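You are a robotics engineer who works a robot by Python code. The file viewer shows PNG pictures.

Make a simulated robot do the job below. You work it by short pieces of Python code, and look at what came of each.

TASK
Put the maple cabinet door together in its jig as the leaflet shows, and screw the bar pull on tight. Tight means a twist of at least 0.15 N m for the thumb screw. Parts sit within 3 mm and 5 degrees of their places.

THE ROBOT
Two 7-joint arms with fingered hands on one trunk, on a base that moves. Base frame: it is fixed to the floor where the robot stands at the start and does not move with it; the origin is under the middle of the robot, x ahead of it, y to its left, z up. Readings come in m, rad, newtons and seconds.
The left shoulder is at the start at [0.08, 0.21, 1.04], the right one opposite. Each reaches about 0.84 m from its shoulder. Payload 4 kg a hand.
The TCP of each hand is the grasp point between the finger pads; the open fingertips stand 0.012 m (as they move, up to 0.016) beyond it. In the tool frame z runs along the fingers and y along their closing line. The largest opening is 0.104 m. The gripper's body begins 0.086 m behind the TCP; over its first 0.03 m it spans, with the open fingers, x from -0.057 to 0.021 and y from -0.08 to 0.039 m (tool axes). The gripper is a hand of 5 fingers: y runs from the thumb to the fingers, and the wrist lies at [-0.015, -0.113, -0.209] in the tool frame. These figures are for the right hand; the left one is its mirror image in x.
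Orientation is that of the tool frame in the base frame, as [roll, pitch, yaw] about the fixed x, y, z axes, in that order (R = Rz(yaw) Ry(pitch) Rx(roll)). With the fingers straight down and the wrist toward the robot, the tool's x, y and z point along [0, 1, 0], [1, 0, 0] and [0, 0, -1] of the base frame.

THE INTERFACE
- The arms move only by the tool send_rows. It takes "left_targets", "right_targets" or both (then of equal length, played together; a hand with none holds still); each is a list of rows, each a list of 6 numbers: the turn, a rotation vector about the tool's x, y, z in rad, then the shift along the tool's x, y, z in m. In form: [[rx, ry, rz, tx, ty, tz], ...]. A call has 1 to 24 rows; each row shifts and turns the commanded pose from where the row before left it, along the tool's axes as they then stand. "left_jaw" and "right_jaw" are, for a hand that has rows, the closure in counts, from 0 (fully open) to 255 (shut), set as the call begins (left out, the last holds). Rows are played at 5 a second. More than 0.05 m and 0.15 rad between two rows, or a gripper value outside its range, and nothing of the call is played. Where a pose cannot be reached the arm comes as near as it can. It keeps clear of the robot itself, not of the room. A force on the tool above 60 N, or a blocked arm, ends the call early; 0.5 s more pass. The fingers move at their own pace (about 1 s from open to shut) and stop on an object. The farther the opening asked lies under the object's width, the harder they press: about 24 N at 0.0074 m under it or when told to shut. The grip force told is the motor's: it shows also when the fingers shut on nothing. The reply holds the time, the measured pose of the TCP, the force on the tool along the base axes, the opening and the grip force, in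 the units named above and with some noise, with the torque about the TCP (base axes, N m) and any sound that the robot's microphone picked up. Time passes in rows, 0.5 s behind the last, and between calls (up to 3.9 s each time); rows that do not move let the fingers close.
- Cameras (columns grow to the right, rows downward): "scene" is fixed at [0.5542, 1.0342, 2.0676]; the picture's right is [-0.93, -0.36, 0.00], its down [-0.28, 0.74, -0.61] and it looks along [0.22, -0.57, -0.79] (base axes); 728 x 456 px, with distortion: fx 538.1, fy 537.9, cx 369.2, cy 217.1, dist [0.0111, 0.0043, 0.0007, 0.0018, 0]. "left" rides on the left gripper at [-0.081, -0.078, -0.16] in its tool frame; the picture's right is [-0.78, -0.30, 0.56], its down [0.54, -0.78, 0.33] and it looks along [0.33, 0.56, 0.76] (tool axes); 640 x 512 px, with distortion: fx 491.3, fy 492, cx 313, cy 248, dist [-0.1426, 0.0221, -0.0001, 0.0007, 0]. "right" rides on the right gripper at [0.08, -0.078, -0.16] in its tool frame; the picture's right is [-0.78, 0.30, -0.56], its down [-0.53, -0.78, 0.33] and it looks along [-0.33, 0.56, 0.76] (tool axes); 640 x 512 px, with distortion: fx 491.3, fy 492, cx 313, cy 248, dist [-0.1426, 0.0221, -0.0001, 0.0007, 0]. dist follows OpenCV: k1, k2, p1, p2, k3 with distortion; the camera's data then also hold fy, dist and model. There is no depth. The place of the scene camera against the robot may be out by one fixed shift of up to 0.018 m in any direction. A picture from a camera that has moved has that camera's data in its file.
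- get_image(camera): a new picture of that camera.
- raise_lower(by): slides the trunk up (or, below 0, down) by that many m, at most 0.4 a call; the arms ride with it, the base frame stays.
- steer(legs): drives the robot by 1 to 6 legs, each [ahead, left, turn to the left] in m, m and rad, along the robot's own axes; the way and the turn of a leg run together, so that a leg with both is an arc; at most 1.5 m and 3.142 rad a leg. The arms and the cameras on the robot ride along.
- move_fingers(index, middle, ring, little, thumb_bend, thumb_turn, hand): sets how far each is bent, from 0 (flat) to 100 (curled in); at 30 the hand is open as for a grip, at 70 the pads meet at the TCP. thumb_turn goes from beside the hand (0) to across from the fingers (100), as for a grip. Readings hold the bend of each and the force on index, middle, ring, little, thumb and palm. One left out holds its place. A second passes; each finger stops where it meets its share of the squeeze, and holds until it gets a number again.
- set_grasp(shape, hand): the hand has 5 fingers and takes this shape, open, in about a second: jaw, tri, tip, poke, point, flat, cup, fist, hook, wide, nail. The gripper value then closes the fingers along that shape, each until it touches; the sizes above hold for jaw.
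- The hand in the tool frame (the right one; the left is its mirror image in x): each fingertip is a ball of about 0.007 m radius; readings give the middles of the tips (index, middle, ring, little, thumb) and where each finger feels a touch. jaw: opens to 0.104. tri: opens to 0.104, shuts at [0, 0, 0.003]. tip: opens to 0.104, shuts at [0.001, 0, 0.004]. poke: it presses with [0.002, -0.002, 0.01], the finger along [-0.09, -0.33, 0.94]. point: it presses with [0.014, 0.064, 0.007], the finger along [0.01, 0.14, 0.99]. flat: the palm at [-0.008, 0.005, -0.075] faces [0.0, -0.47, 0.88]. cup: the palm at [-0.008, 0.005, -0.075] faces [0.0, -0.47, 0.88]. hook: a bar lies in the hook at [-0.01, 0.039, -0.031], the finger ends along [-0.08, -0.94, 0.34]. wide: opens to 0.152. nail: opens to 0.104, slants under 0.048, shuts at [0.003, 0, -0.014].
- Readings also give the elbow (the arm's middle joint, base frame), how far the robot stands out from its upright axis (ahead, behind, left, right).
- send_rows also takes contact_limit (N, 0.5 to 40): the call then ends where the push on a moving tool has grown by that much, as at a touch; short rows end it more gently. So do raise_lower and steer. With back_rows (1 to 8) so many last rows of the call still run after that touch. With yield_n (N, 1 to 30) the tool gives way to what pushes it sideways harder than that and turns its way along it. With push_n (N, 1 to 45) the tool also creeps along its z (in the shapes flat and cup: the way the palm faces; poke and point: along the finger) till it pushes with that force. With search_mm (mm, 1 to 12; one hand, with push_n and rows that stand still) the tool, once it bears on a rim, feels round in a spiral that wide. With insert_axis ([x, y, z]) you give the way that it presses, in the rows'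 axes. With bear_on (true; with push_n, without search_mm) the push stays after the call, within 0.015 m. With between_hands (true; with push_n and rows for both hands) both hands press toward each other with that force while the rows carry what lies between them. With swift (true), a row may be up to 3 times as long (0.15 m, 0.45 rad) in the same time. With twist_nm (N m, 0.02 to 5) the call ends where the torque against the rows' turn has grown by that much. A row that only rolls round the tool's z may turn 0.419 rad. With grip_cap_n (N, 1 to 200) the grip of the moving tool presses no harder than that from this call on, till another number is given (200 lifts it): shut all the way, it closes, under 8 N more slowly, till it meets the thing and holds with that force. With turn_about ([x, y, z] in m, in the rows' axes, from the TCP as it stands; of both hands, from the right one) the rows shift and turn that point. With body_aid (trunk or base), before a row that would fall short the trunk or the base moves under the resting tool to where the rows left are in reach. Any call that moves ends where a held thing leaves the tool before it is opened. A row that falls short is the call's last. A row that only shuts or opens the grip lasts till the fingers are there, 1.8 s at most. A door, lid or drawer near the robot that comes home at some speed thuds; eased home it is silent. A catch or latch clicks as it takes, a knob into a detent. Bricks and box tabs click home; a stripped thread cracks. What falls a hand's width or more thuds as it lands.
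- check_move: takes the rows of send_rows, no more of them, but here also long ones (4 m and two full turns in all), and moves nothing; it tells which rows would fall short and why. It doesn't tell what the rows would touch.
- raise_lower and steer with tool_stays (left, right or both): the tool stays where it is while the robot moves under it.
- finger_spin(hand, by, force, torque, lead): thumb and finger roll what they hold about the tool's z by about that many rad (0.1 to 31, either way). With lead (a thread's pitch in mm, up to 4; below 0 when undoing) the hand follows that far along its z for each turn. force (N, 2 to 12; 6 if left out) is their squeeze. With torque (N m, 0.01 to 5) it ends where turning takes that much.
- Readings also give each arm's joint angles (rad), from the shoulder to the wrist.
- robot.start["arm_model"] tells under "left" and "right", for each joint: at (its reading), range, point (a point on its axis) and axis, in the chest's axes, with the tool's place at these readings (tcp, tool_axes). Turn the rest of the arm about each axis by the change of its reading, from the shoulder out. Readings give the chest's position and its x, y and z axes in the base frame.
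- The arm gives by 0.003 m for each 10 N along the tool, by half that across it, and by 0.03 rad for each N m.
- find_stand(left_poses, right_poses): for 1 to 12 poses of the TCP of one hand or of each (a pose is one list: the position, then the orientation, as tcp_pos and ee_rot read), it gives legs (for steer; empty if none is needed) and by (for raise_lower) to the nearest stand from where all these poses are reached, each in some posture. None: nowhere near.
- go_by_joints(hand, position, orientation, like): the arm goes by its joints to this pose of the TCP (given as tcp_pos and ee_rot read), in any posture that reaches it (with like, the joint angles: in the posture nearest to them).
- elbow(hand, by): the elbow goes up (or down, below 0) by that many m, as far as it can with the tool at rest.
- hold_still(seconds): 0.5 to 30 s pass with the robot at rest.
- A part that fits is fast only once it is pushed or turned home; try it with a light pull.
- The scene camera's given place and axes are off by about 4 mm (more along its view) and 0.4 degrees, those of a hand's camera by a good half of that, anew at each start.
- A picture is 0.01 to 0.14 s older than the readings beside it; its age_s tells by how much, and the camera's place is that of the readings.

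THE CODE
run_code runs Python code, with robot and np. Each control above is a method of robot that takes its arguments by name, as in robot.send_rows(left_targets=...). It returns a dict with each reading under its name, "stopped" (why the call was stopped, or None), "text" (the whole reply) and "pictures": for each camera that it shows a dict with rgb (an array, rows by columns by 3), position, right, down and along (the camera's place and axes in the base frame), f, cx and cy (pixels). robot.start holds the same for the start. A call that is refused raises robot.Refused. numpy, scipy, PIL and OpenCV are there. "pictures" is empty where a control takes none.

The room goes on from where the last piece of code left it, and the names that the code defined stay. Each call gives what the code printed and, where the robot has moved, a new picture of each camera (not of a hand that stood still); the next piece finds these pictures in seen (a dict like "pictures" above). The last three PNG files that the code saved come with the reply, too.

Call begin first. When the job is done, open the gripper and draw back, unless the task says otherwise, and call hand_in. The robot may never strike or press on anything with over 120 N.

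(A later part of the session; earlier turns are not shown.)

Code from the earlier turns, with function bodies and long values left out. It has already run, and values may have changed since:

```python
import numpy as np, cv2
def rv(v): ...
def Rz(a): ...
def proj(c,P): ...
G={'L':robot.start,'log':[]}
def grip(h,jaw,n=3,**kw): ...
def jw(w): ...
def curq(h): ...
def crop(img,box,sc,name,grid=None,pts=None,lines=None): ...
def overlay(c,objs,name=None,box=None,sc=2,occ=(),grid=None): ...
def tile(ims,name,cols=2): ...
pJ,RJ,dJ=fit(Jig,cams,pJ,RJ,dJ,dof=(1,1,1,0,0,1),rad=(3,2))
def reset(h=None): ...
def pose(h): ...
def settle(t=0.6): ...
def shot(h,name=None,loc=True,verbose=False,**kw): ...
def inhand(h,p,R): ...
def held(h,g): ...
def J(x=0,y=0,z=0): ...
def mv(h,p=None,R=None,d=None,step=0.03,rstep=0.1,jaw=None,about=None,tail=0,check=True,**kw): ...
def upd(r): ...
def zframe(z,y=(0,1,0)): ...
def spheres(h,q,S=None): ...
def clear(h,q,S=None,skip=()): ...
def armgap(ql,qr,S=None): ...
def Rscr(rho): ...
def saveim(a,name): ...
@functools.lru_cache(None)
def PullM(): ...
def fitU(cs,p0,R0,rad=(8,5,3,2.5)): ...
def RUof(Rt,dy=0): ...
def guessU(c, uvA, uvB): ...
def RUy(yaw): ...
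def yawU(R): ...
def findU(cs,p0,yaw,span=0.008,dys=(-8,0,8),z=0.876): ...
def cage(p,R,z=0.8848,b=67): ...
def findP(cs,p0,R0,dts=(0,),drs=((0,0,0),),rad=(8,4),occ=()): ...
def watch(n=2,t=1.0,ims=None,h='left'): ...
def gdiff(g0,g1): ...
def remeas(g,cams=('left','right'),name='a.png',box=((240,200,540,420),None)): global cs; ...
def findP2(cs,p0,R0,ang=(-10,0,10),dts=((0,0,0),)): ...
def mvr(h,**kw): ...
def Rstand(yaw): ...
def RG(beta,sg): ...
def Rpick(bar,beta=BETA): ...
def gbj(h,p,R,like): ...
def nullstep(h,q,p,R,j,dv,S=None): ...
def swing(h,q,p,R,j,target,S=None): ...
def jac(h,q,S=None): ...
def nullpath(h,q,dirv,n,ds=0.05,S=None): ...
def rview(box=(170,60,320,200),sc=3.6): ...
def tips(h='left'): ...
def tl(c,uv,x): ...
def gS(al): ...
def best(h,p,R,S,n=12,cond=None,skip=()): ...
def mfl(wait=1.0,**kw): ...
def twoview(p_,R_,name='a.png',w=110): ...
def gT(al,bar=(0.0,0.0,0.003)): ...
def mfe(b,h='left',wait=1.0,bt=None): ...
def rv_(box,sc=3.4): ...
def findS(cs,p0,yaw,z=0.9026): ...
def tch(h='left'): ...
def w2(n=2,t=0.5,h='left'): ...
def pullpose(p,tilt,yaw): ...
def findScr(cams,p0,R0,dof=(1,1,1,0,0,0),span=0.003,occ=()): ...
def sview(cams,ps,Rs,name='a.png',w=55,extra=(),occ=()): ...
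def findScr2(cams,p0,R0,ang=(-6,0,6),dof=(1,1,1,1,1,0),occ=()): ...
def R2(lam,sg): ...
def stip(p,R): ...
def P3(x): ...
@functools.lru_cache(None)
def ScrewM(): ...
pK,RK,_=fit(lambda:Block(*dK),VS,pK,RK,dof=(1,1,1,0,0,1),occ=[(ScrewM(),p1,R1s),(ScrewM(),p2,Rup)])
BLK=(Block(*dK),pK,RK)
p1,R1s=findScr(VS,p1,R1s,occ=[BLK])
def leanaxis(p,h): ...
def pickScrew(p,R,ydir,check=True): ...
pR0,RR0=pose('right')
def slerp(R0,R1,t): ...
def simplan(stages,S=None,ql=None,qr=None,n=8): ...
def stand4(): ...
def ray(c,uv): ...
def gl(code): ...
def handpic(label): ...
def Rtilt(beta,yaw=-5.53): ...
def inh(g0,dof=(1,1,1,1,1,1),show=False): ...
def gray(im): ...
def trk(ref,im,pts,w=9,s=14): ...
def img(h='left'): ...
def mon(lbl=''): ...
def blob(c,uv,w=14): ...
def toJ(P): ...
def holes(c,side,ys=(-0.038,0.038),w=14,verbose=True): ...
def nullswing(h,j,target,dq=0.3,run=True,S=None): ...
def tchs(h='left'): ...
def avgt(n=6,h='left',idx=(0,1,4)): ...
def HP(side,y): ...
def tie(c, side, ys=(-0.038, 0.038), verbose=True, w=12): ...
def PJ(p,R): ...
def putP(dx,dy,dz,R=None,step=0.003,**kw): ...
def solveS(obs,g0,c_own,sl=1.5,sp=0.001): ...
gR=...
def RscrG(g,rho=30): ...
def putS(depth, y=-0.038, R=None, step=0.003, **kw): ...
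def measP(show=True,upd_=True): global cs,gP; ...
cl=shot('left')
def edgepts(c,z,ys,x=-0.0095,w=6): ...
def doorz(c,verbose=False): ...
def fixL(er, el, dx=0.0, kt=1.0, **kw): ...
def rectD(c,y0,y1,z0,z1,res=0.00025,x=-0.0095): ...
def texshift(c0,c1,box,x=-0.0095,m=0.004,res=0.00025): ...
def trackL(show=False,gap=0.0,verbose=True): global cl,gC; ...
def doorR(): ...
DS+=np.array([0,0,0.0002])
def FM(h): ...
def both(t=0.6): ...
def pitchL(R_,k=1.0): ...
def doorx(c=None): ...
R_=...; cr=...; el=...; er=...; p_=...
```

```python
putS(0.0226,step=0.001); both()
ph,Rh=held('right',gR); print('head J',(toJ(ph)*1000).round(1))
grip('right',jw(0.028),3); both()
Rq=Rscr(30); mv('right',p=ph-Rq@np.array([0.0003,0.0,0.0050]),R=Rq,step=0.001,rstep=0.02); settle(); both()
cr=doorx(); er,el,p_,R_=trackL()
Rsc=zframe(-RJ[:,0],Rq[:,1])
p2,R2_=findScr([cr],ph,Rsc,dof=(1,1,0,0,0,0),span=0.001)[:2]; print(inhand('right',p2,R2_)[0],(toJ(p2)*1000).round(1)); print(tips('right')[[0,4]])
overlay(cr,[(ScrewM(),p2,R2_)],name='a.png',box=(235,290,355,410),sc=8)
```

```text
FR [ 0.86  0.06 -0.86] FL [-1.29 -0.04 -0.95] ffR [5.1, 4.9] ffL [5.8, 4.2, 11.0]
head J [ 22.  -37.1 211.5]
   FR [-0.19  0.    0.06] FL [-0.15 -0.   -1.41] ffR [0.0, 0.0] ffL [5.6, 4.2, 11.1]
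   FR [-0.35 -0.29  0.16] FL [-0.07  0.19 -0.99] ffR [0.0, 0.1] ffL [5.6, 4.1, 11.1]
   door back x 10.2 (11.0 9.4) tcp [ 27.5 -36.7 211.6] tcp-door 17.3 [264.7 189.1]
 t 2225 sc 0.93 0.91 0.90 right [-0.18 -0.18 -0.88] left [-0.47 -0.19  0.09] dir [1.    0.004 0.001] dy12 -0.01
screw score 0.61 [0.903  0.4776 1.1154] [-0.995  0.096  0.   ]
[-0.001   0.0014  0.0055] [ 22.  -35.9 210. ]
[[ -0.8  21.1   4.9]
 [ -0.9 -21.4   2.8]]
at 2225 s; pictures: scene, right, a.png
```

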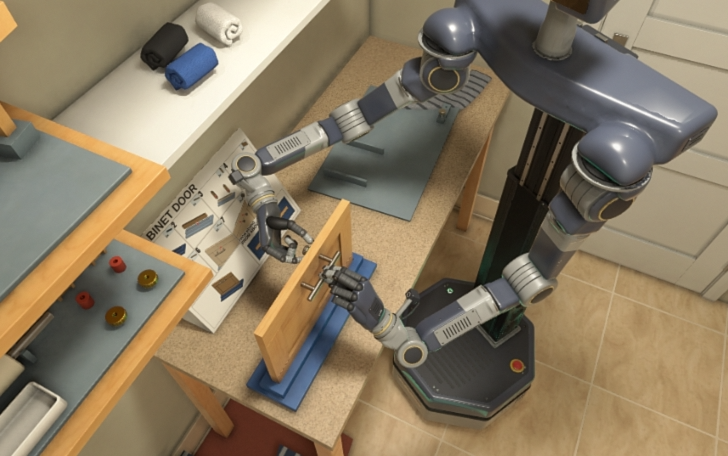

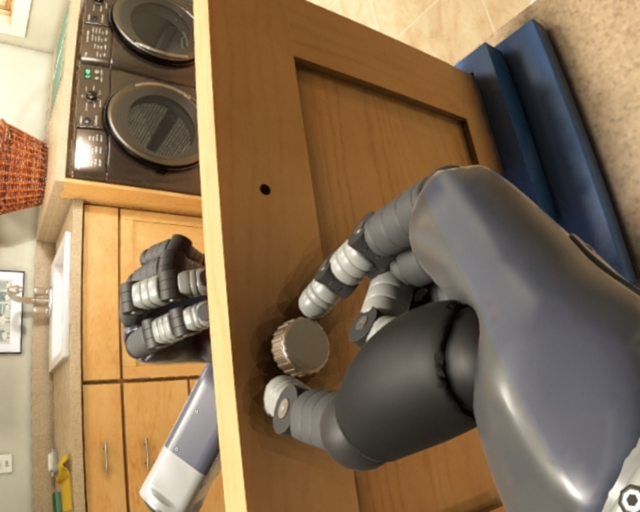

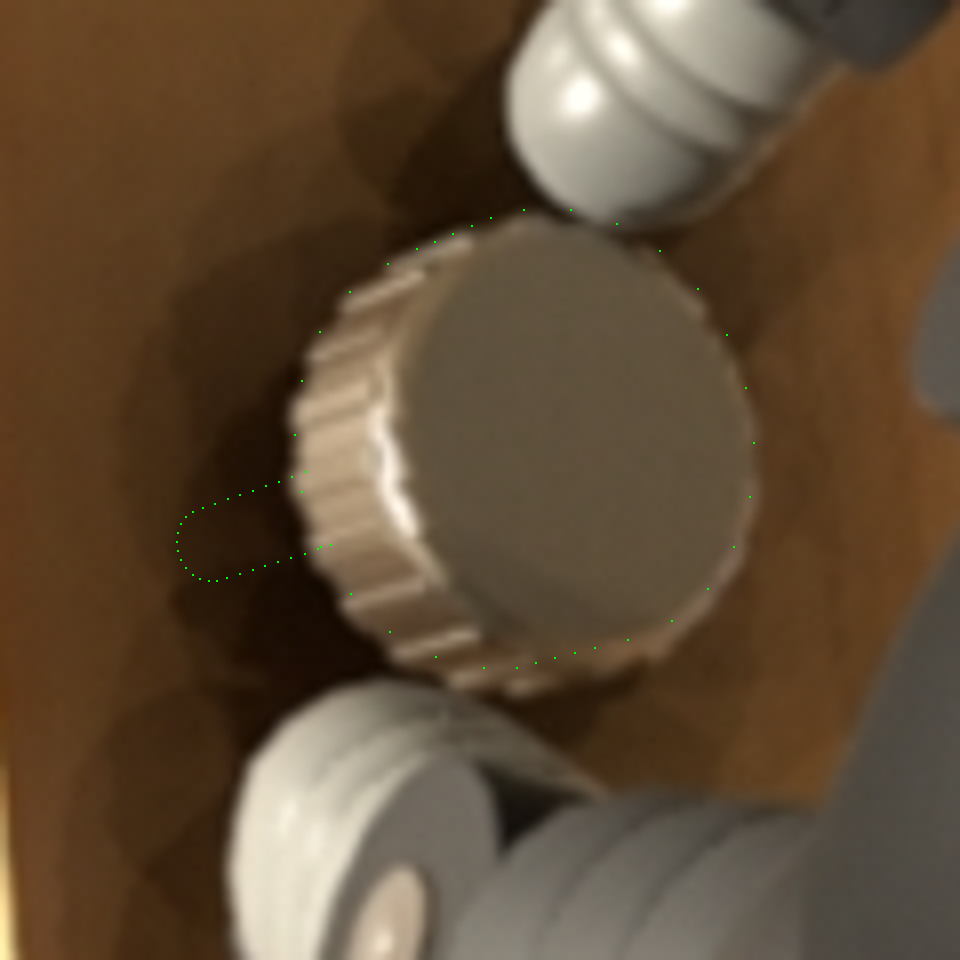

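```python
mv('right',d=Rq@np.array([-0.0008,0.0006,0.0006]),step=0.001); grip('right',jw(0.026),3); both()
c0=shot('right')
def spin(by,force=5,torque=0.04,lead=0.7):
    kw=dict(hand='right',by=by,force=force)
    if torque: kw['torque']=torque
    if lead: kw['lead']=lead
    r=robot.finger_spin(**kw); upd(r); reset('right')
    print('SPIN:',r['stopped']); print('\n'.join(l for l in r['text'].split('\n') if not any(l.startswith(k) for k in ('left','right','trunk','chest','robot','stands')))[:900]); return r
r=spin(2.0); both(); cr=doorx(); er,el,p_,R_=trackL()
tile([overlay(c0,[],box=(235,290,355,410),sc=7),overlay(cr,[],box=(235,290,355,410),sc=7)],'a.png'); print(r['text'])
```

```text
FR [-0.06  0.32 -0.45] FL [-0.16 -0.1  -1.17] ffR [0.0, 0.0] ffL [5.9, 3.8, 10.8]
  >> fingers rolled: 1.99 / strokes: 4
SPIN: None
time: 2237.6
fingers rolled: 1.99
strokes: 4
   FR [ 0.17 -0.03  0.1 ] FL [-0.27  0.05 -1.22] ffR [0.0, 0.1] ffL [5.5, 4.9, 11.6]
   door back x 10.2 (11.6 8.9) tcp [ 26.2 -36.3 210.3] tcp-door 15.9 [263.2 187.5]
 t 2238 sc 0.94 0.91 0.89 right [-0.06 -0.11 -0.74] left [-0.6  -0.12  0.16] dir [1.    0.007 0.002] dy12 -0.29
time: 2237.6
left_tcp_pos: [0.8417, 0.5195, 1.1176]
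left_ee_rot: [1.503, 0.009, 1.477]
left_ft_force: [0.1, 0.4, -0.7]
left_mean force: [-0.16, -0.34, -1.1]
left_torque: [-0.01, 0.04, -0.02]
left_opening: 0.0059
left_grasp_force: 11.3
left_shape: tri
left_bend: [68.0, 68.0, 100.0, 100.0, 68.0, 100.0]
left_finger forces: [5.7, 4.8, 0.0, 0.1, 11.6, 0.0]
left_fingertips: [[-0.0091, 0.0104, 0.0036], [0.0081, 0.0101, 0.0042], [0.0244, -0.0039, -0.0657], [0.0366, -0.0067, -0.0706], [-0.0003, -0.011, 0.0033]]
left_touch: [[-0.0088, 0.0054, 0.004], [0.0088, 0.0048, 0.0037], -, -, [-0.0004, -0.0059, 0.0028]]
left_joint angles: [-0.281, 0.257, 0.136, 1.025, 2.452, -1.302, -2.25]
left_elbow: [0.4369, 0.3398, 1.0579]
right_tcp_pos: [0.9065, 0.4762, 1.1149]
right_ee_rot: [-1.575, -1.048, 1.481]
right_ft_force: [0.2, 0.0, 0.5]
right_mean force: [-0.25, 0.32, -0.09]
right_torque: [-0.01, 0.0, 0.0]
right_opening: 0.024
right_grasp_force: 0.2
right_shape: tip
right_bend: [60.0, 94.0, 97.0, 98.0, 63.0, 100.0]
right_finger forces: [0.1, 0.1, 0.0, 0.1, 0.1, 0.1]
right_fingertips: [[0.0059, 0.0197, 0.0044], [-0.0078, -0.0026, -0.0493], [-0.0255, -0.0055, -0.0576], [-0.0361, -0.007, -0.0642], [-0.0049, -0.0195, 0.0037]]
right_joint angles: [0.761, 0.827, -0.967, 1.033, 1.913, -1.491, 0.468]
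right_elbow: [0.9452, 0.0934, 1.1408]
trunk travel left (down, up): [-0.726, 0.114]
robot x, y, heading: [0.5152, 0.1214, 0.962]
stands out: [0.594, 0.27, 0.289, 0.439]
chest position: [0.5207, 0.1233, 1.3507]
chest axes: [[0.5718, 0.8204, -0.0027], [-0.8204, 0.5718, 0.0007], [0.0021, 0.0018, 1.0]]
fingers rolled: 1.99
strokes: 4
at 2238 s; pictures: scene, a.png
```

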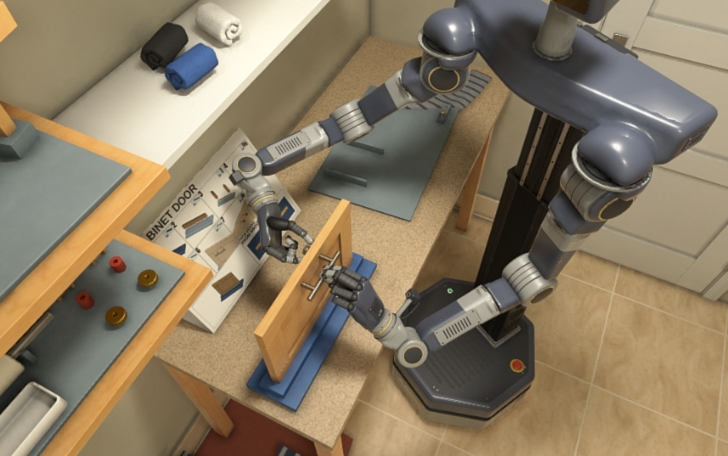

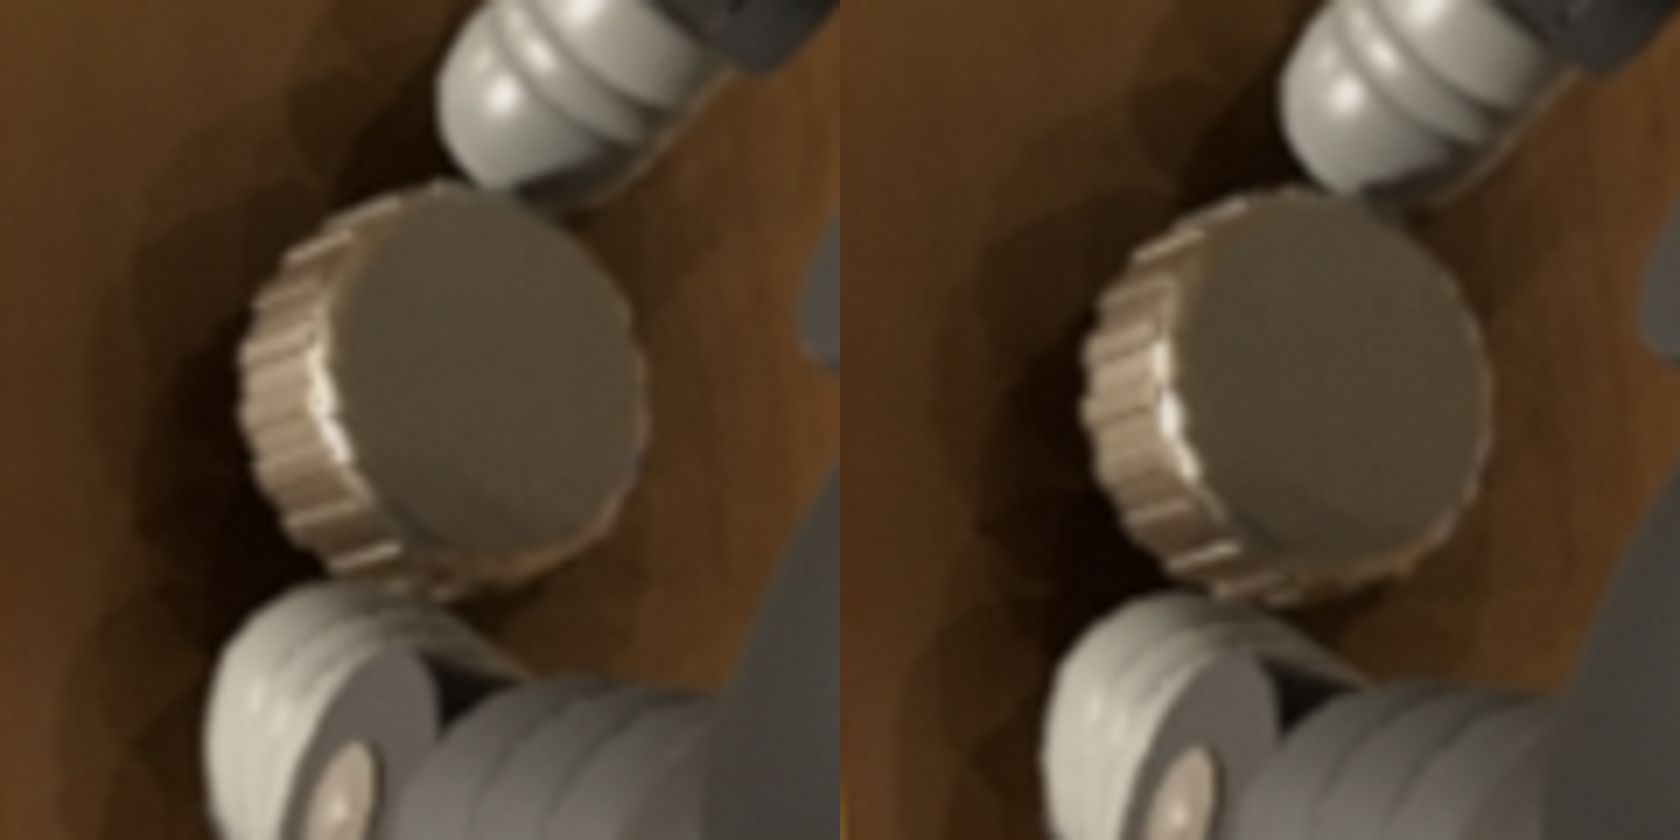

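```python
r=spin(4.0); both(); cr=doorx(); er,el,p_,R_=trackL()
grip('right',jw(0.030),2); grip('right',255,4,grip_cap_n=6); both(1.0); print(tch('right'))
for dx in (0.0005,0.0005,0.0005):
    mv('right',d=RJ[:,0]*dx,step=0.0005); both(1.0)
    if FM('right')[0]<-0.9: break
er,el,p_,R_=trackL(); cr=doorx()
```

```text
>> fingers rolled: 4.014 / strokes: 7
SPIN: None
time: 2254.8
fingers rolled: 4.014
strokes: 7
   FR [ 0.19 -0.49  0.21] FL [-0.07 -0.06 -1.21] ffR [0.0, 0.0] ffL [5.6, 4.4, 11.1]
   door back x 11.0 (12.3 9.6) tcp [ 25.3 -36.2 210.2] tcp-door 14.4 [264.8 186.3]
 t 2255 sc 0.93 0.91 0.87 right [-0.57 -0.47 -0.1 ] left [-0.08 -0.47 -0.29] dir [ 1.    -0.006 -0.005] dy12 -0.27
   FR [-0.19  0.13  0.05] FL [-0.13 -0.35 -0.75] ffR [6.2, 5.9] ffL [5.6, 4.6, 10.9]
 [[0.7, 10.1, 3.9], -, -, -, [-1.3, -11.9, 2.7]]
   FR [-0.35  0.18 -0.06] FL [ 0.21 -0.29 -1.14] ffR [6.0, 5.8] ffL [5.3, 4.5, 10.9]
   FR [-0.31  0.45 -0.17] FL [ 0.04 -0.39 -1.21] ffR [6.4, 5.7] ffL [4.9, 5.0, 11.3]
   FR [-1.54  1.4   0.04] FL [ 1.51 -1.32 -1.23] ffR [6.7, 5.4] ffL [5.0, 4.9, 11.0]
 t 2264 sc 0.94 0.91 0.86 right [-0.43 -0.51 -0.24] left [-0.22 -0.51 -0.49] dir [ 1.    -0.003 -0.011] dy12 -0.35
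   door back x 11.8 (13.4 10.3) tcp [ 26.4 -36.2 210.2] tcp-door 14.5 [264.4 186.1]
at 2264 s; pictures: scene, right
```

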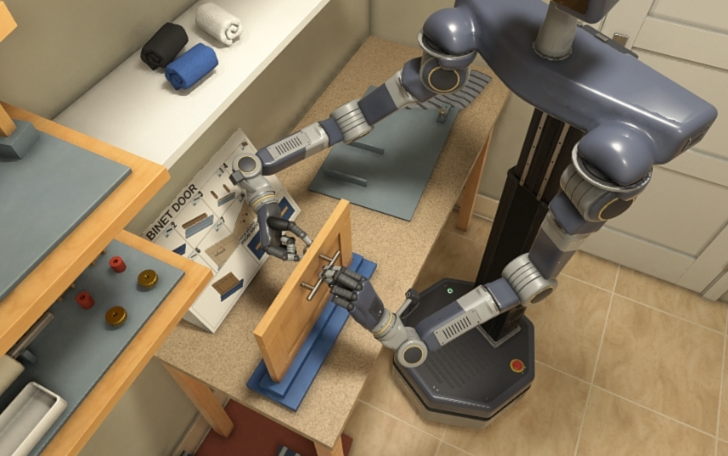

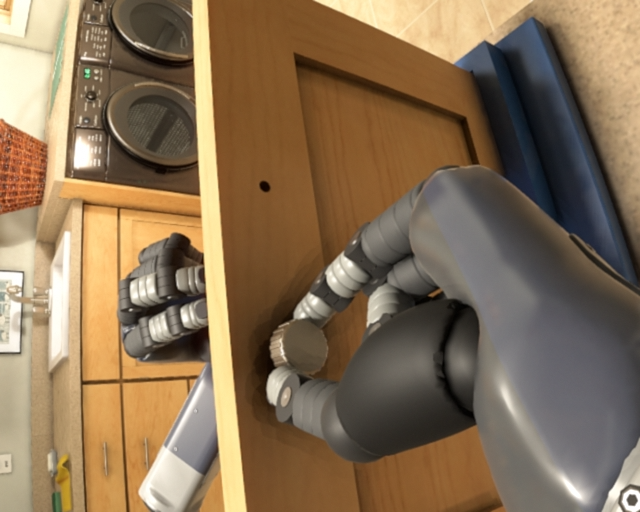

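```python
mv('right',d=-RJ[:,0]*0.0013,step=0.0007); both()
grip('right',jw(0.026),3); both(); er,el,p_,R_=trackL()
r=spin(3.0,torque=0.04,lead=None); both(); cr=doorx(); er,el,p_,R_=trackL()
overlay(cr,[],name='a.png',box=(235,290,355,410),sc=7)
```

```text
FR [-1.35  1.42 -0.17] FL [ 0.57 -0.95 -1.31] ffR [6.7, 5.5] ffL [4.9, 5.1, 11.2]
   FR [ 0.13  0.09 -0.16] FL [ 0.24  0.26 -1.34] ffR [0.0, 0.0] ffL [5.1, 5.2, 11.5]
 t 2267 sc 0.93 0.91 0.90 right [-0.18  0.35 -0.52] left [-0.46  0.35 -0.92] dir [ 1.     0.004 -0.014] dy12 -0.40
  >> fingers rolled: 3.002 / strokes: 5
SPIN: None
time: 2279.7
fingers rolled: 3.002
strokes: 5
   FR [ 0.03  0.08 -0.18] FL [-0.37 -0.02 -0.94] ffR [0.0, 0.1] ffL [5.3, 4.9, 11.2]
   door back x 10.5 (11.8 9.2) tcp [ 25.  -36.5 210.1] tcp-door 14.5 [264.6 185.8]
 t 2280 sc 0.93 0.91 0.88 right [-0.67 -0.2   0.07] left [ 0.03 -0.2  -0.07] dir [ 1.    -0.009 -0.006] dy12 -0.43
at 2280 s; pictures: scene, right, a.png
```

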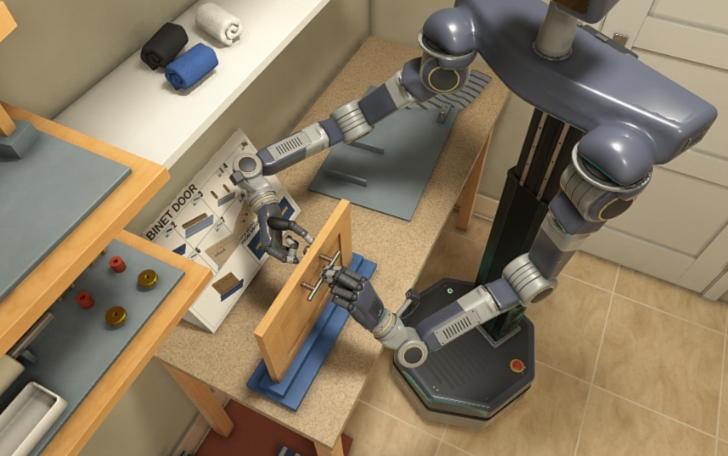

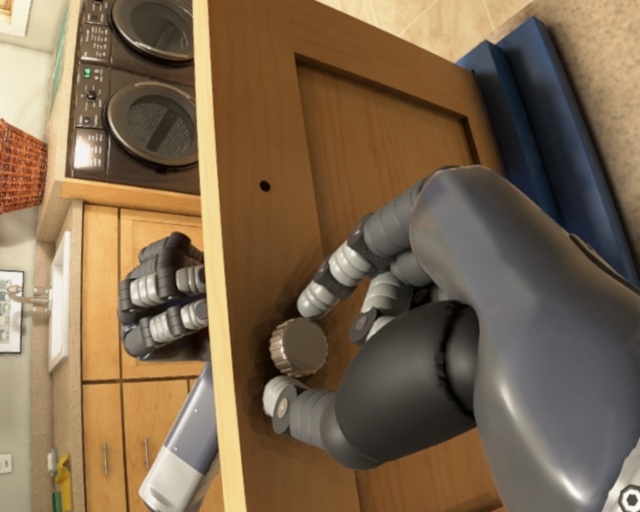

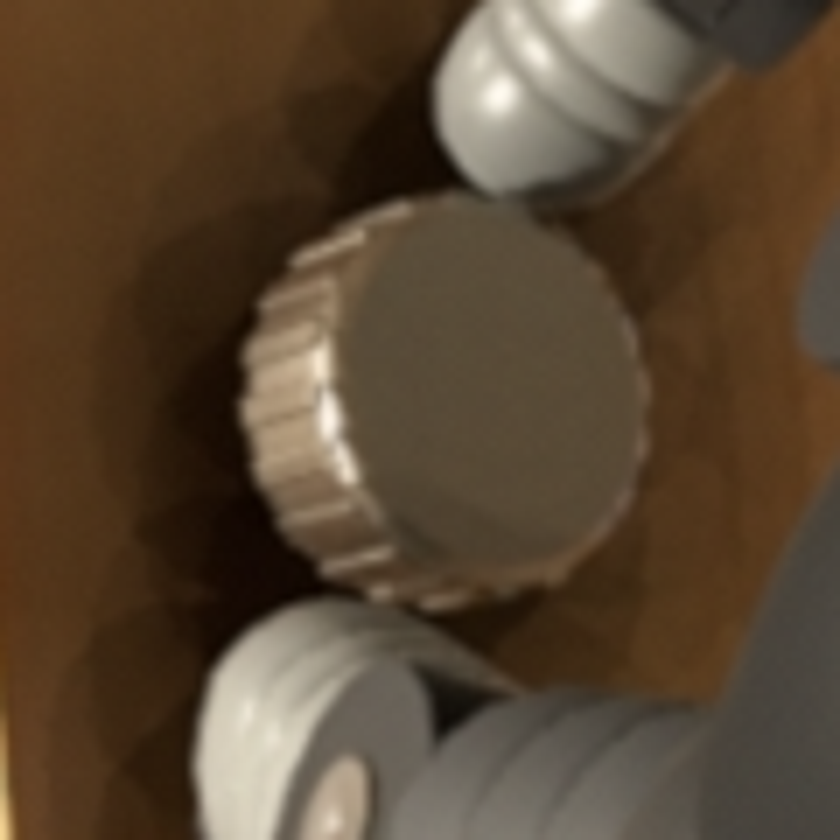

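```python
tot=9.0
for i in range(3):
    r=spin(3.0,torque=0.04,lead=None); tot+=r['fingers rolled']; both(); cr=doorx(); er,el,p_,R_=trackL()
    if r['fingers rolled']<2.8 or r['stopped']: break
print(tot); overlay(cr,[],name='a.png',box=(235,290,355,410),sc=7)
```

```text
>> fingers rolled: 3.002 / strokes: 5
SPIN: None
time: 2293.2
fingers rolled: 3.002
strokes: 5
   FR [-0.44  0.1   0.16] FL [-0.1   0.01 -1.05] ffR [0.1, 0.0] ffL [5.1, 5.0, 11.3]
   door back x 10.4 (11.7 9.1) tcp [ 25.  -36.5 210.1] tcp-door 14.6 [264.5 185.9]
 t 2294 sc 0.93 0.91 0.89 right [-0.17 -0.13 -0.16] left [-0.48 -0.13 -0.98] dir [ 1.     0.004 -0.015] dy12 -0.46
  >> fingers rolled: 2.967 / strokes: 5
SPIN: None
time: 2306.9
fingers rolled: 2.967
strokes: 5
   FR [-0.09  0.07 -0.05] FL [ 0.2  -0.53 -0.95] ffR [0.0, 0.0] ffL [5.6, 4.3, 10.9]
   door back x 10.3 (11.6 8.9) tcp [ 25.  -36.5 210.1] tcp-door 14.7 [264.3 185.9]
 t 2308 sc 0.94 0.92 0.90 right [-0.15 -0.33 -0.66] left [-0.5  -0.33 -0.44] dir [ 1.     0.005 -0.004] dy12 -0.34
  >> fingers rolled: 3.002 / strokes: 5
SPIN: None
time: 2320.3
fingers rolled: 3.002
strokes: 5
   FR [ 0.    0.   -0.29] FL [-0.46 -0.65 -0.9 ] ffR [0.0, 0.0] ffL [5.8, 4.2, 11.3]
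   door back x 9.9 (11.2 8.6) tcp [ 25.  -36.5 210.2] tcp-door 15.1 [264.1 186.4]
 t 2321 sc 0.94 0.92 0.91 right [-0.06 -0.01 -0.8 ] left [-0.59 -0.01 -0.41] dir [ 1.     0.007 -0.006] dy12 -0.49
17.971
at 2321 s; pictures: scene, a.png
```

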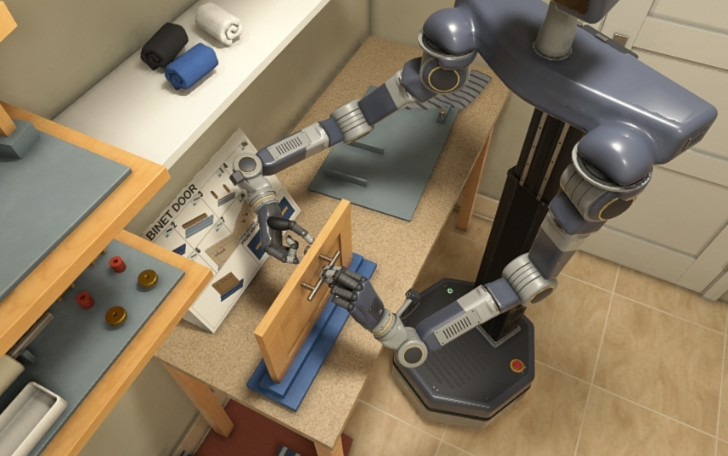

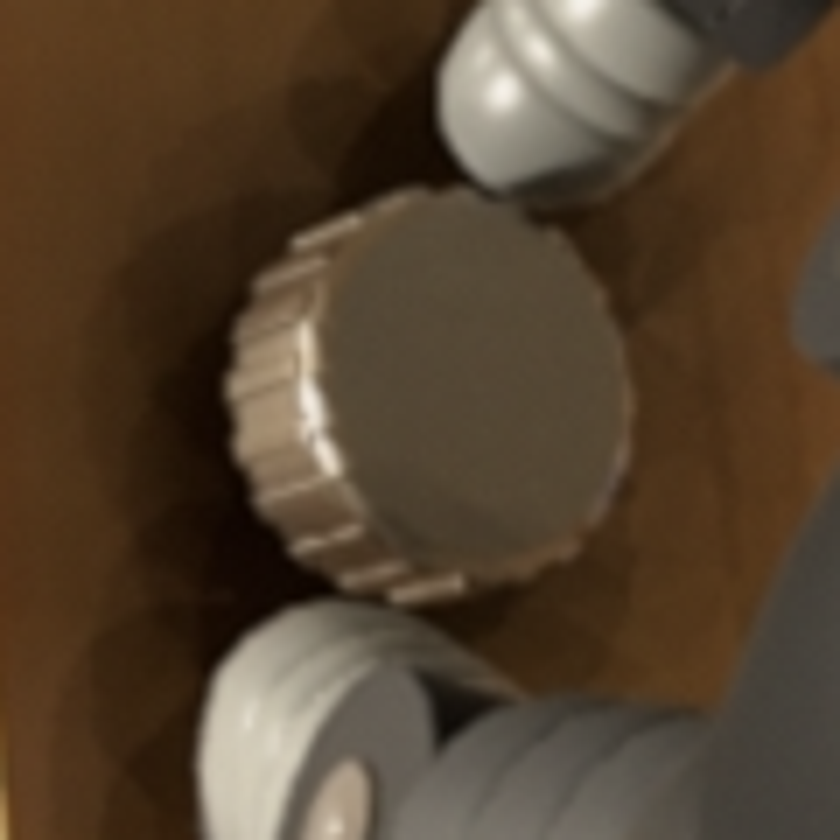

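```python
mv('right',d=-RJ[:,0]*0.0006,step=0.0006); settle()
def headpx(c,u0=(303,345)):
    # centre of the head's dull outer face
    im=c['rgb'].astype(float); u,v=u0; w=34; W=im[v-w:v+w,u-w:u+w]; col=np.median(im[v-4:v+4,u-4:u+4].reshape(-1,3),0)
    ch=W/W.sum(2,keepdims=True); m=(np.linalg.norm(ch-col/col.sum(),axis=2)<0.035)&(np.abs(np.log(W.sum(2)/col.sum()))<0.3)
    m=cv2.morphologyEx(m.astype(np.uint8),cv2.MORPH_OPEN,np.ones((7,7))); n,lab=cv2.connectedComponents(m); m=lab==lab[w,w]
    Y,X=np.nonzero(m); return np.array([u-w+X.mean(),v-w+Y.mean()]).round(2),m.sum()
ims=[]; cr=doorx(); print(headpx(cr)); ims.append(overlay(cr,[],box=(255,300,345,390),sc=5))
for i in range(3):
    r=spin(3.0,torque=0.04,lead=None); tot+=r['fingers rolled']; both(); cr=doorx(); print(headpx(cr)); er,el,p_,R_=trackL(); ims.append(overlay(cr,[],box=(255,300,345,390),sc=5))
    if r['fingers rolled']<2.8 or r['stopped']: break
print(tot); tile(ims,'a.png',cols=4)
```

```text
door back x 10.1 (10.8 9.5) tcp [ 24.9 -37.  210. ] tcp-door 14.7 [264.8 185.8]
(array([302.75, 342.46]), np.int64(1804))
  >> fingers rolled: 1.536 / strokes: 2 / stopped: the twist at the wrist rose to the torque asked for
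SPIN: the twist at the wrist rose to the torque asked for
time: 2328.9
fingers rolled: 1.536
strokes: 2
stopped: the twist at the wrist rose to the torque asked for
   FR [-0.14 -0.01  0.15] FL [ 0.26  0.33 -1.1 ] ffR [0.1, 0.1] ffL [5.8, 4.4, 11.1]
   door back x 11.7 (12.7 10.7) tcp [ 25.3 -36.7 209.6] tcp-door 13.6 [264.6 185. ]
(array([302.52, 341.98]), np.int64(1831))
 t 2330 sc 0.93 0.91 0.91 right [ 0.04 -0.04 -0.72] left [-0.69 -0.05 -0.29] dir [ 1.     0.01  -0.002] dy12 -0.02
19.507
at 2329 s; pictures: scene, a.png
```

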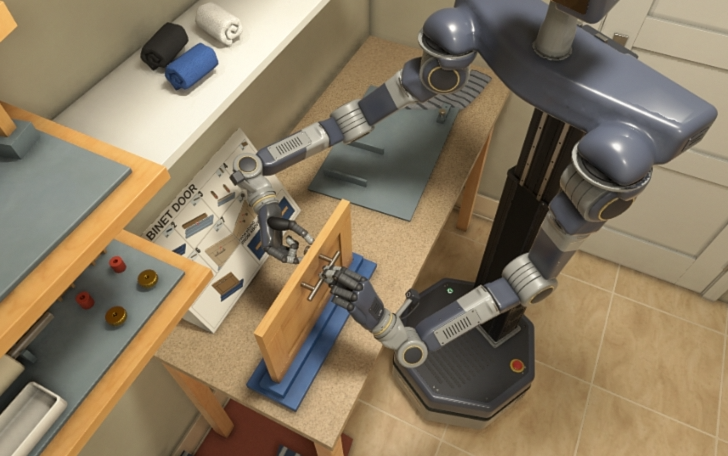

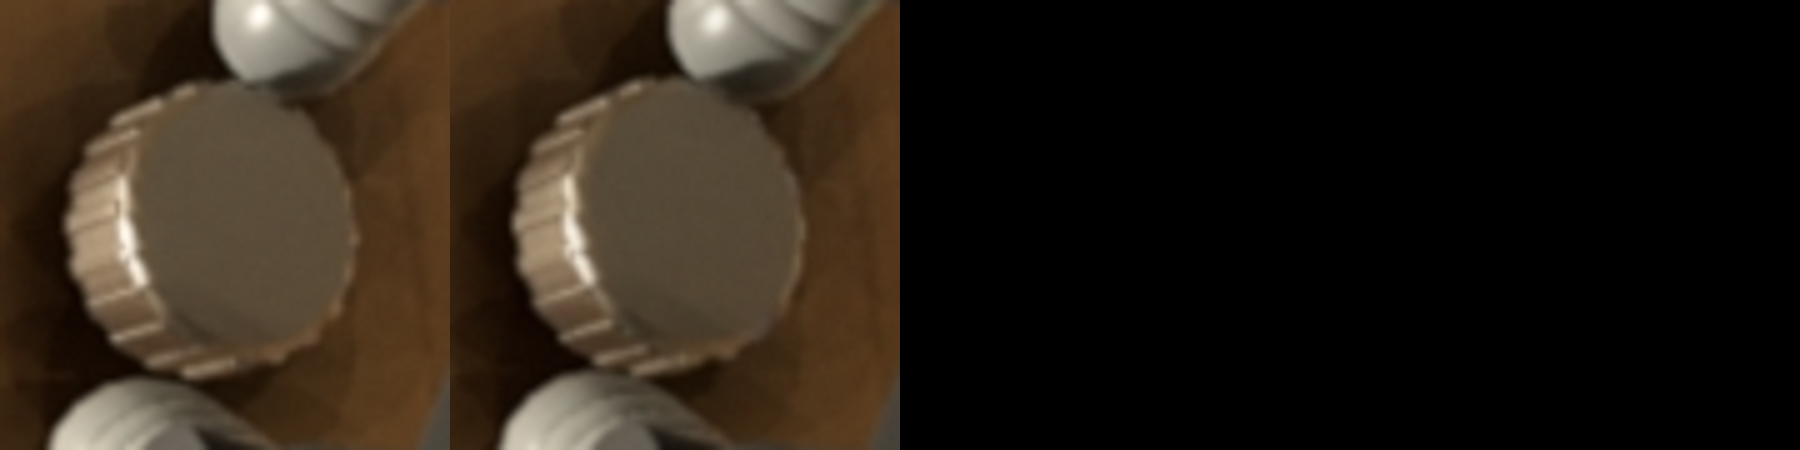

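```python
pS1,RS1=pose('right'); print((toJ(pS1)*1000).round(1))
grip('right',jw(0.034),3); mv('right',d=RJ[:,0]*0.016,step=0.002); mvr('right',p=J(0.06,-0.07,0.215),R=Rz(-18)@Rscr(30),step=0.01,rstep=0.04); both(); er,el,p_,R_=trackL()
S=stand4()
for yw in (-30,-60,-90,-120):
    Rt=zframe(R1s[:,2],Rz(yw)@np.array([1,0,0.]))
    print(yw,best('right',p1-Rt[:,2]*0.004,Rt,S,n=14)[:3])
print(pK,BLK[1] if isinstance(BLK,(tuple,list)) else None)
```

```text
[ 25.3 -36.7 209.6]
   FR [ 0.42  0.16 -0.28] FL [ 0.04  0.23 -1.27] ffR [0.0, 0.1] ffL [5.7, 3.9, 10.9]
 t 2335 sc 0.94 0.90 0.90 right [ 0.1  -0.15 -0.59] left [-0.75 -0.16 -0.39] dir [1.    0.011 0.002] dy12 -0.10
-30 [(0.55, [0.55, -0.6, 1.62, 1.56, 1.05, -1.18, -0.74], [0.57, 0.02, 1.1], (0.051, 'table', 13)), (0.52, [0.55, -0.63, 1.58, 1.56, -2.06, 1.15, 2.42], [0.56, 0.01, 1.11], (0.051, 'table', 13)), (0.09, [-1.25, -0.29, -2.17, 1.56, -2.78, 1.66, 1.86], [0.79, 0.02, 1.06], (0.051, 'table', 13))]
-60 [(0.62, [1.25, 0.12, 1.41, 1.74, 0.26, -1.34, -0.67], [0.77, 0.07, 1.05], (0.051, 'table', 13)), (0.61, [0.72, -0.54, 1.38, 1.74, 0.6, -1.06, -0.03], [0.57, 0.05, 1.1], (0.051, 'table', 13)), (0.14, [0.77, -0.15, 1.67, 1.74, -2.73, 1.26, 2.73], [0.69, 0.08, 1.05], (0.051, 'table', 13))]
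-90 [(0.76, [1.04, -0.12, 1.22, 1.81, -0.05, -1.24, 0.31], [0.69, 0.09, 1.05], (0.051, 'table', 13)), (0.75, [0.74, 0.26, 1.82, 1.81, -0.21, -1.19, -0.08], [0.81, 0.1, 1.06], (0.051, 'table', 13)), (0.67, [0.99, 0.62, 1.89, 1.81, -0.34, -1.09, -0.49], [0.91, 0.08, 1.11], (0.051, 'table', 13))]
-120 [(0.63, [0.92, 0.16, 1.36, 1.73, -0.57, -1.38, 0.74], [0.77, 0.09, 1.05], (0.052, 'table', 13)), (0.49, [1.14, 1.11, 2.07, 1.73, -1.03, -0.64, -0.04], [1.0, 0.03, 1.23], (0.052, 'table', 13)), (0.48, [0.29, -0.21, 1.69, 1.73, -0.31, -1.53, 1.06], [0.67, 0.04, 1.06], (0.052, 'table', 13))]
[ 0.7924 -0.3049  0.8893] [ 0.7924 -0.3049  0.8893]
at 2335 s; pictures: scene, right
```

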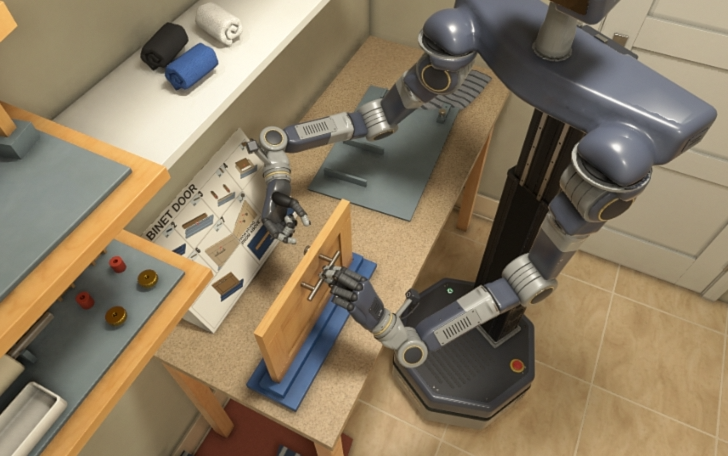

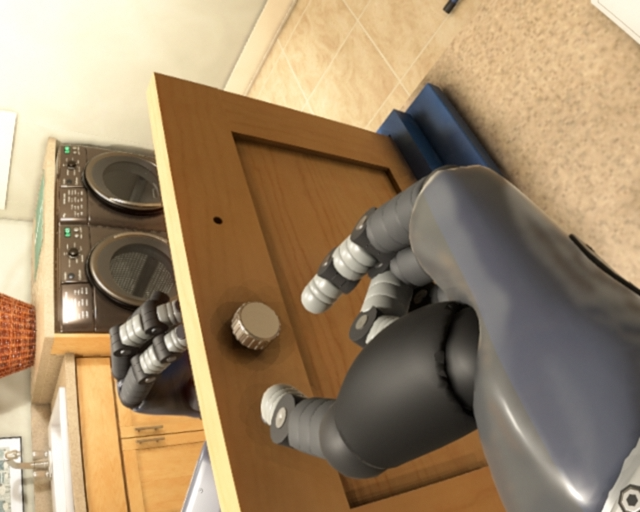

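```python
Rt2=zframe(R1s[:,2],Rz(-75)@np.array([1,0,0.]))
WAY=[((0.985,0.35,1.13),Rz(40)@RR0),((1.03,0.22,1.07),Rtilt(45,45)),((1.06,0.02,1.02),Rtilt(15,0)),((0.98,-0.18,1.0),Rtilt(0,-40)),(p1-Rt2[:,2]*0.07,Rt2),(p1-Rt2[:,2]*0.004,Rt2)]
Q=simplan([{'right':w} for w in WAY],S=stand4())
```

```text
['right'] gap 0.168
     left err 0.0000 mg 0.52 (0.055, 'door', 13) [-0.88  0.41  1.14  1.03  2.   -1.49 -2.1 ]
     right err 0.0000 mg 0.46 (0.069, 'door', 15) [ 1.16  0.21 -0.44  1.73  1.33 -1.54  0.8 ]
['right'] gap 0.133
     left err 0.0000 mg 0.52 (0.055, 'door', 13) [-0.89  0.41  1.15  1.03  1.99 -1.49 -2.09]
     right err 0.0000 mg 0.40 (0.082, 'shelf', 21) [ 0.86 -0.46  0.14  2.12  1.35 -0.83 -1.32]
['right'] gap 0.117
     left err 0.0000 mg 0.51 (0.055, 'door', 13) [-0.89  0.41  1.16  1.03  1.98 -1.5  -2.09]
     right err 0.0000 mg 0.33 (0.112, 'wall', 13) [ 0.93 -0.28  0.31  2.2   0.3  -1.05 -0.26]
['right'] gap 0.135
     left err 0.0000 mg 0.51 (0.055, 'door', 13) [-0.89  0.42  1.17  1.03  1.97 -1.5  -2.09]
     right err 0.0000 mg 0.36 (0.118, 'table', 5) [ 0.98  0.01  0.86  2.05  0.1  -1.42 -0.17]
['right'] gap 0.174
     left err 0.0000 mg 0.51 (0.055, 'door', 13) [-0.9   0.42  1.18  1.03  1.97 -1.5  -2.09]
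     right err 0.0000 mg 0.50 (0.116, 'table', 13) [ 1.29  0.3   1.37  1.92 -0.04 -1.48 -0.45]
['right'] gap 0.152
     left err 0.0000 mg 0.50 (0.055, 'door', 13) [-0.9   0.42  1.18  1.03  1.96 -1.5  -2.09]
     right err 0.0000 mg 0.55 (0.051, 'table', 13) [ 0.99 -0.15  1.35  1.79  0.19 -1.21 -0.04]
at 2335 s; pictures: none, as the robot has not moved
```

```python
for w in WAY[:5]:
    mvr('right',p=w[0],R=w[1],step=0.02,rstep=0.07); both(0.5); print(curq('right').round(2),G['L']['right_elbow'],G['L']['chest position'][2])
er,el,p_,R_=trackL()
grip('right',jw(0.030),3); settle()
a=shot('right'); ps,Rs=findScr([a],p1,R1s,dof=(1,1,0,0,0,0),occ=[BLK],span=0.003)[:2]; print(ps-p1)
sview([a],ps,Rs,extra=[BLK],occ=[BLK],w=80)
```

```text
FR [-0.03  0.03  0.21] FL [-0.02 -0.1  -1.54] ffR [0.0, 0.1] ffL [5.8, 3.8, 10.9]
[ 1.62  0.28 -1.    1.75  1.44 -1.42  0.82] [0.7835, 0.0075, 1.0609] 1.3494
   FR [-0.32 -0.41  0.17] FL [ 0.19 -0.32 -1.4 ] ffR [0.1, 0.0] ffL [5.8, 3.8, 10.9]
[ 1.56 -0.5  -0.28  2.12  1.25 -1.16 -1.43] [0.6012, 0.1495, 1.0944] 1.3511
   FR [-0.08 -0.06  0.36] FL [-0.18 -0.22 -1.19] ffR [0.0, 0.1] ffL [6.7, 3.5, 11.2]
[ 1.54 -0.28 -0.16  2.21  0.35 -1.1  -0.47] [0.6478, 0.1192, 1.0665] 1.3517
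   FR [-0.2  -0.06 -0.04] FL [-0.14  0.11 -0.44] ffR [0.0, 0.0] ffL [7.0, 3.5, 11.1]
[ 1.57  0.01  0.28  2.04  0.12 -1.42 -0.18] [0.7245, 0.0798, 1.0541] 1.352
   FR [-0.09 -0.17  0.09] FL [ 0.03  0.05 -0.69] ffR [0.0, 0.0] ffL [7.0, 3.4, 11.1]
[ 1.65  0.15  0.91  1.91  0.07 -1.48 -0.3 ] [0.7711, 0.0604, 1.0499] 1.3513
 t 2355 sc 0.93 0.91 0.90 right [ 0.   -0.05 -0.69] left [-0.66 -0.06 -0.01] dir [ 1.     0.009 -0.001] dy12 0.11
screw score 0.91 [ 0.7941 -0.2822  0.9069] [ 0.     0.1   -0.995]
[ 0.0004 -0.0002 -0.    ]
at 2357 s; pictures: scene, right, a.png
```

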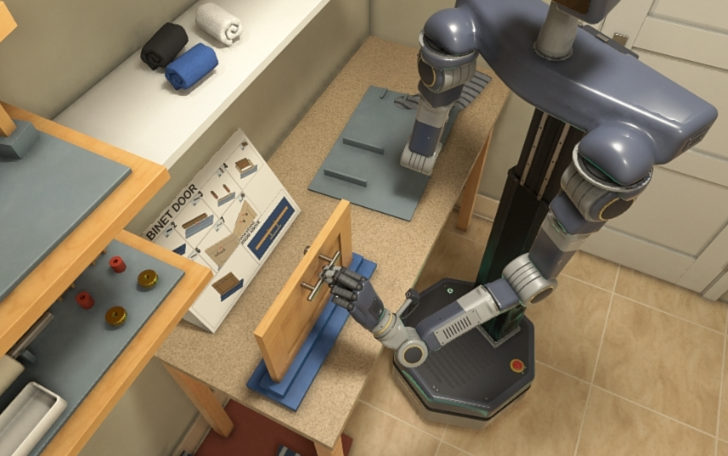

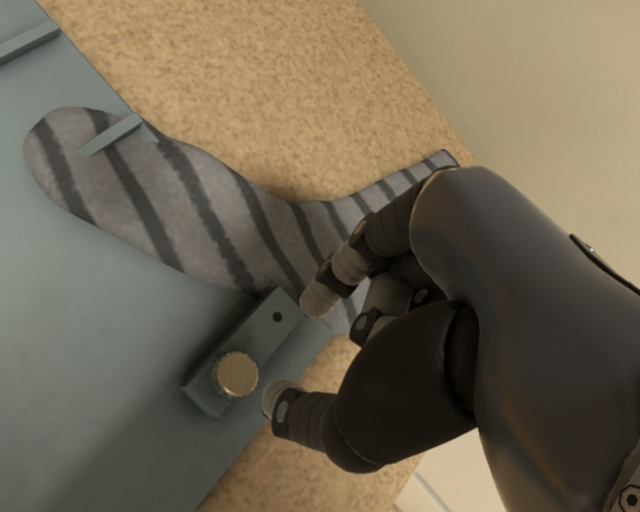

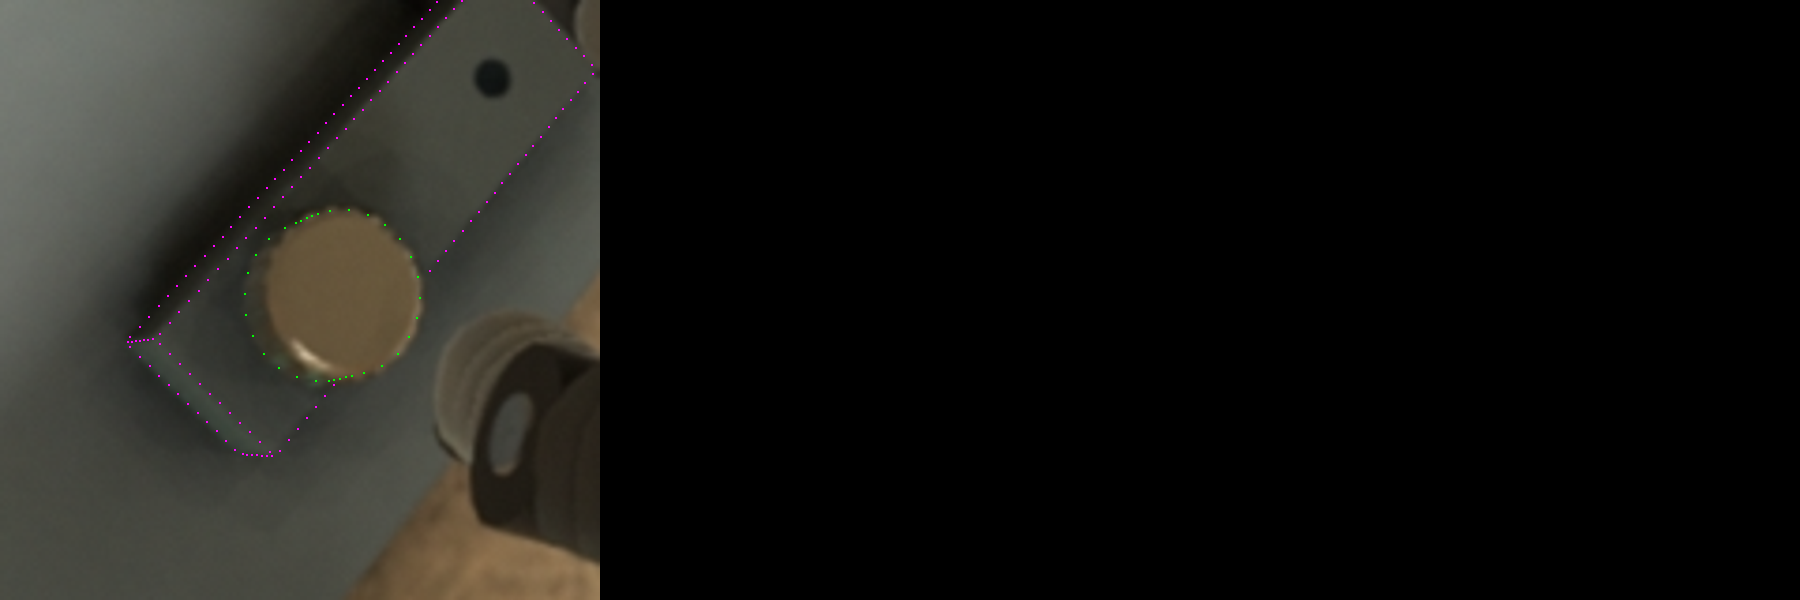

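```python
Rt,g=pickScrew(ps,Rs,Rz(-75)@np.array([1,0,0.])); print(tips('right')[[0,4]],curq('right').round(2))
```

```text
screw score 0.97 [ 0.7935 -0.2825  0.9069] [ 0.     0.1   -0.995]
[0.0004 0.     0.0165]
screw score 0.99 [ 0.7933 -0.2817  0.907 ] [ 0.     0.1   -0.995]
[ 0.0002 -0.0007  0.0033]
[[  0.5  22.2   3.1]
 [  0.1 -22.5   3.1]] [ 1.58 -0.03  0.89  1.78  0.15 -1.23 -0.19]
at 2362 s; pictures: scene, right, a.png
```

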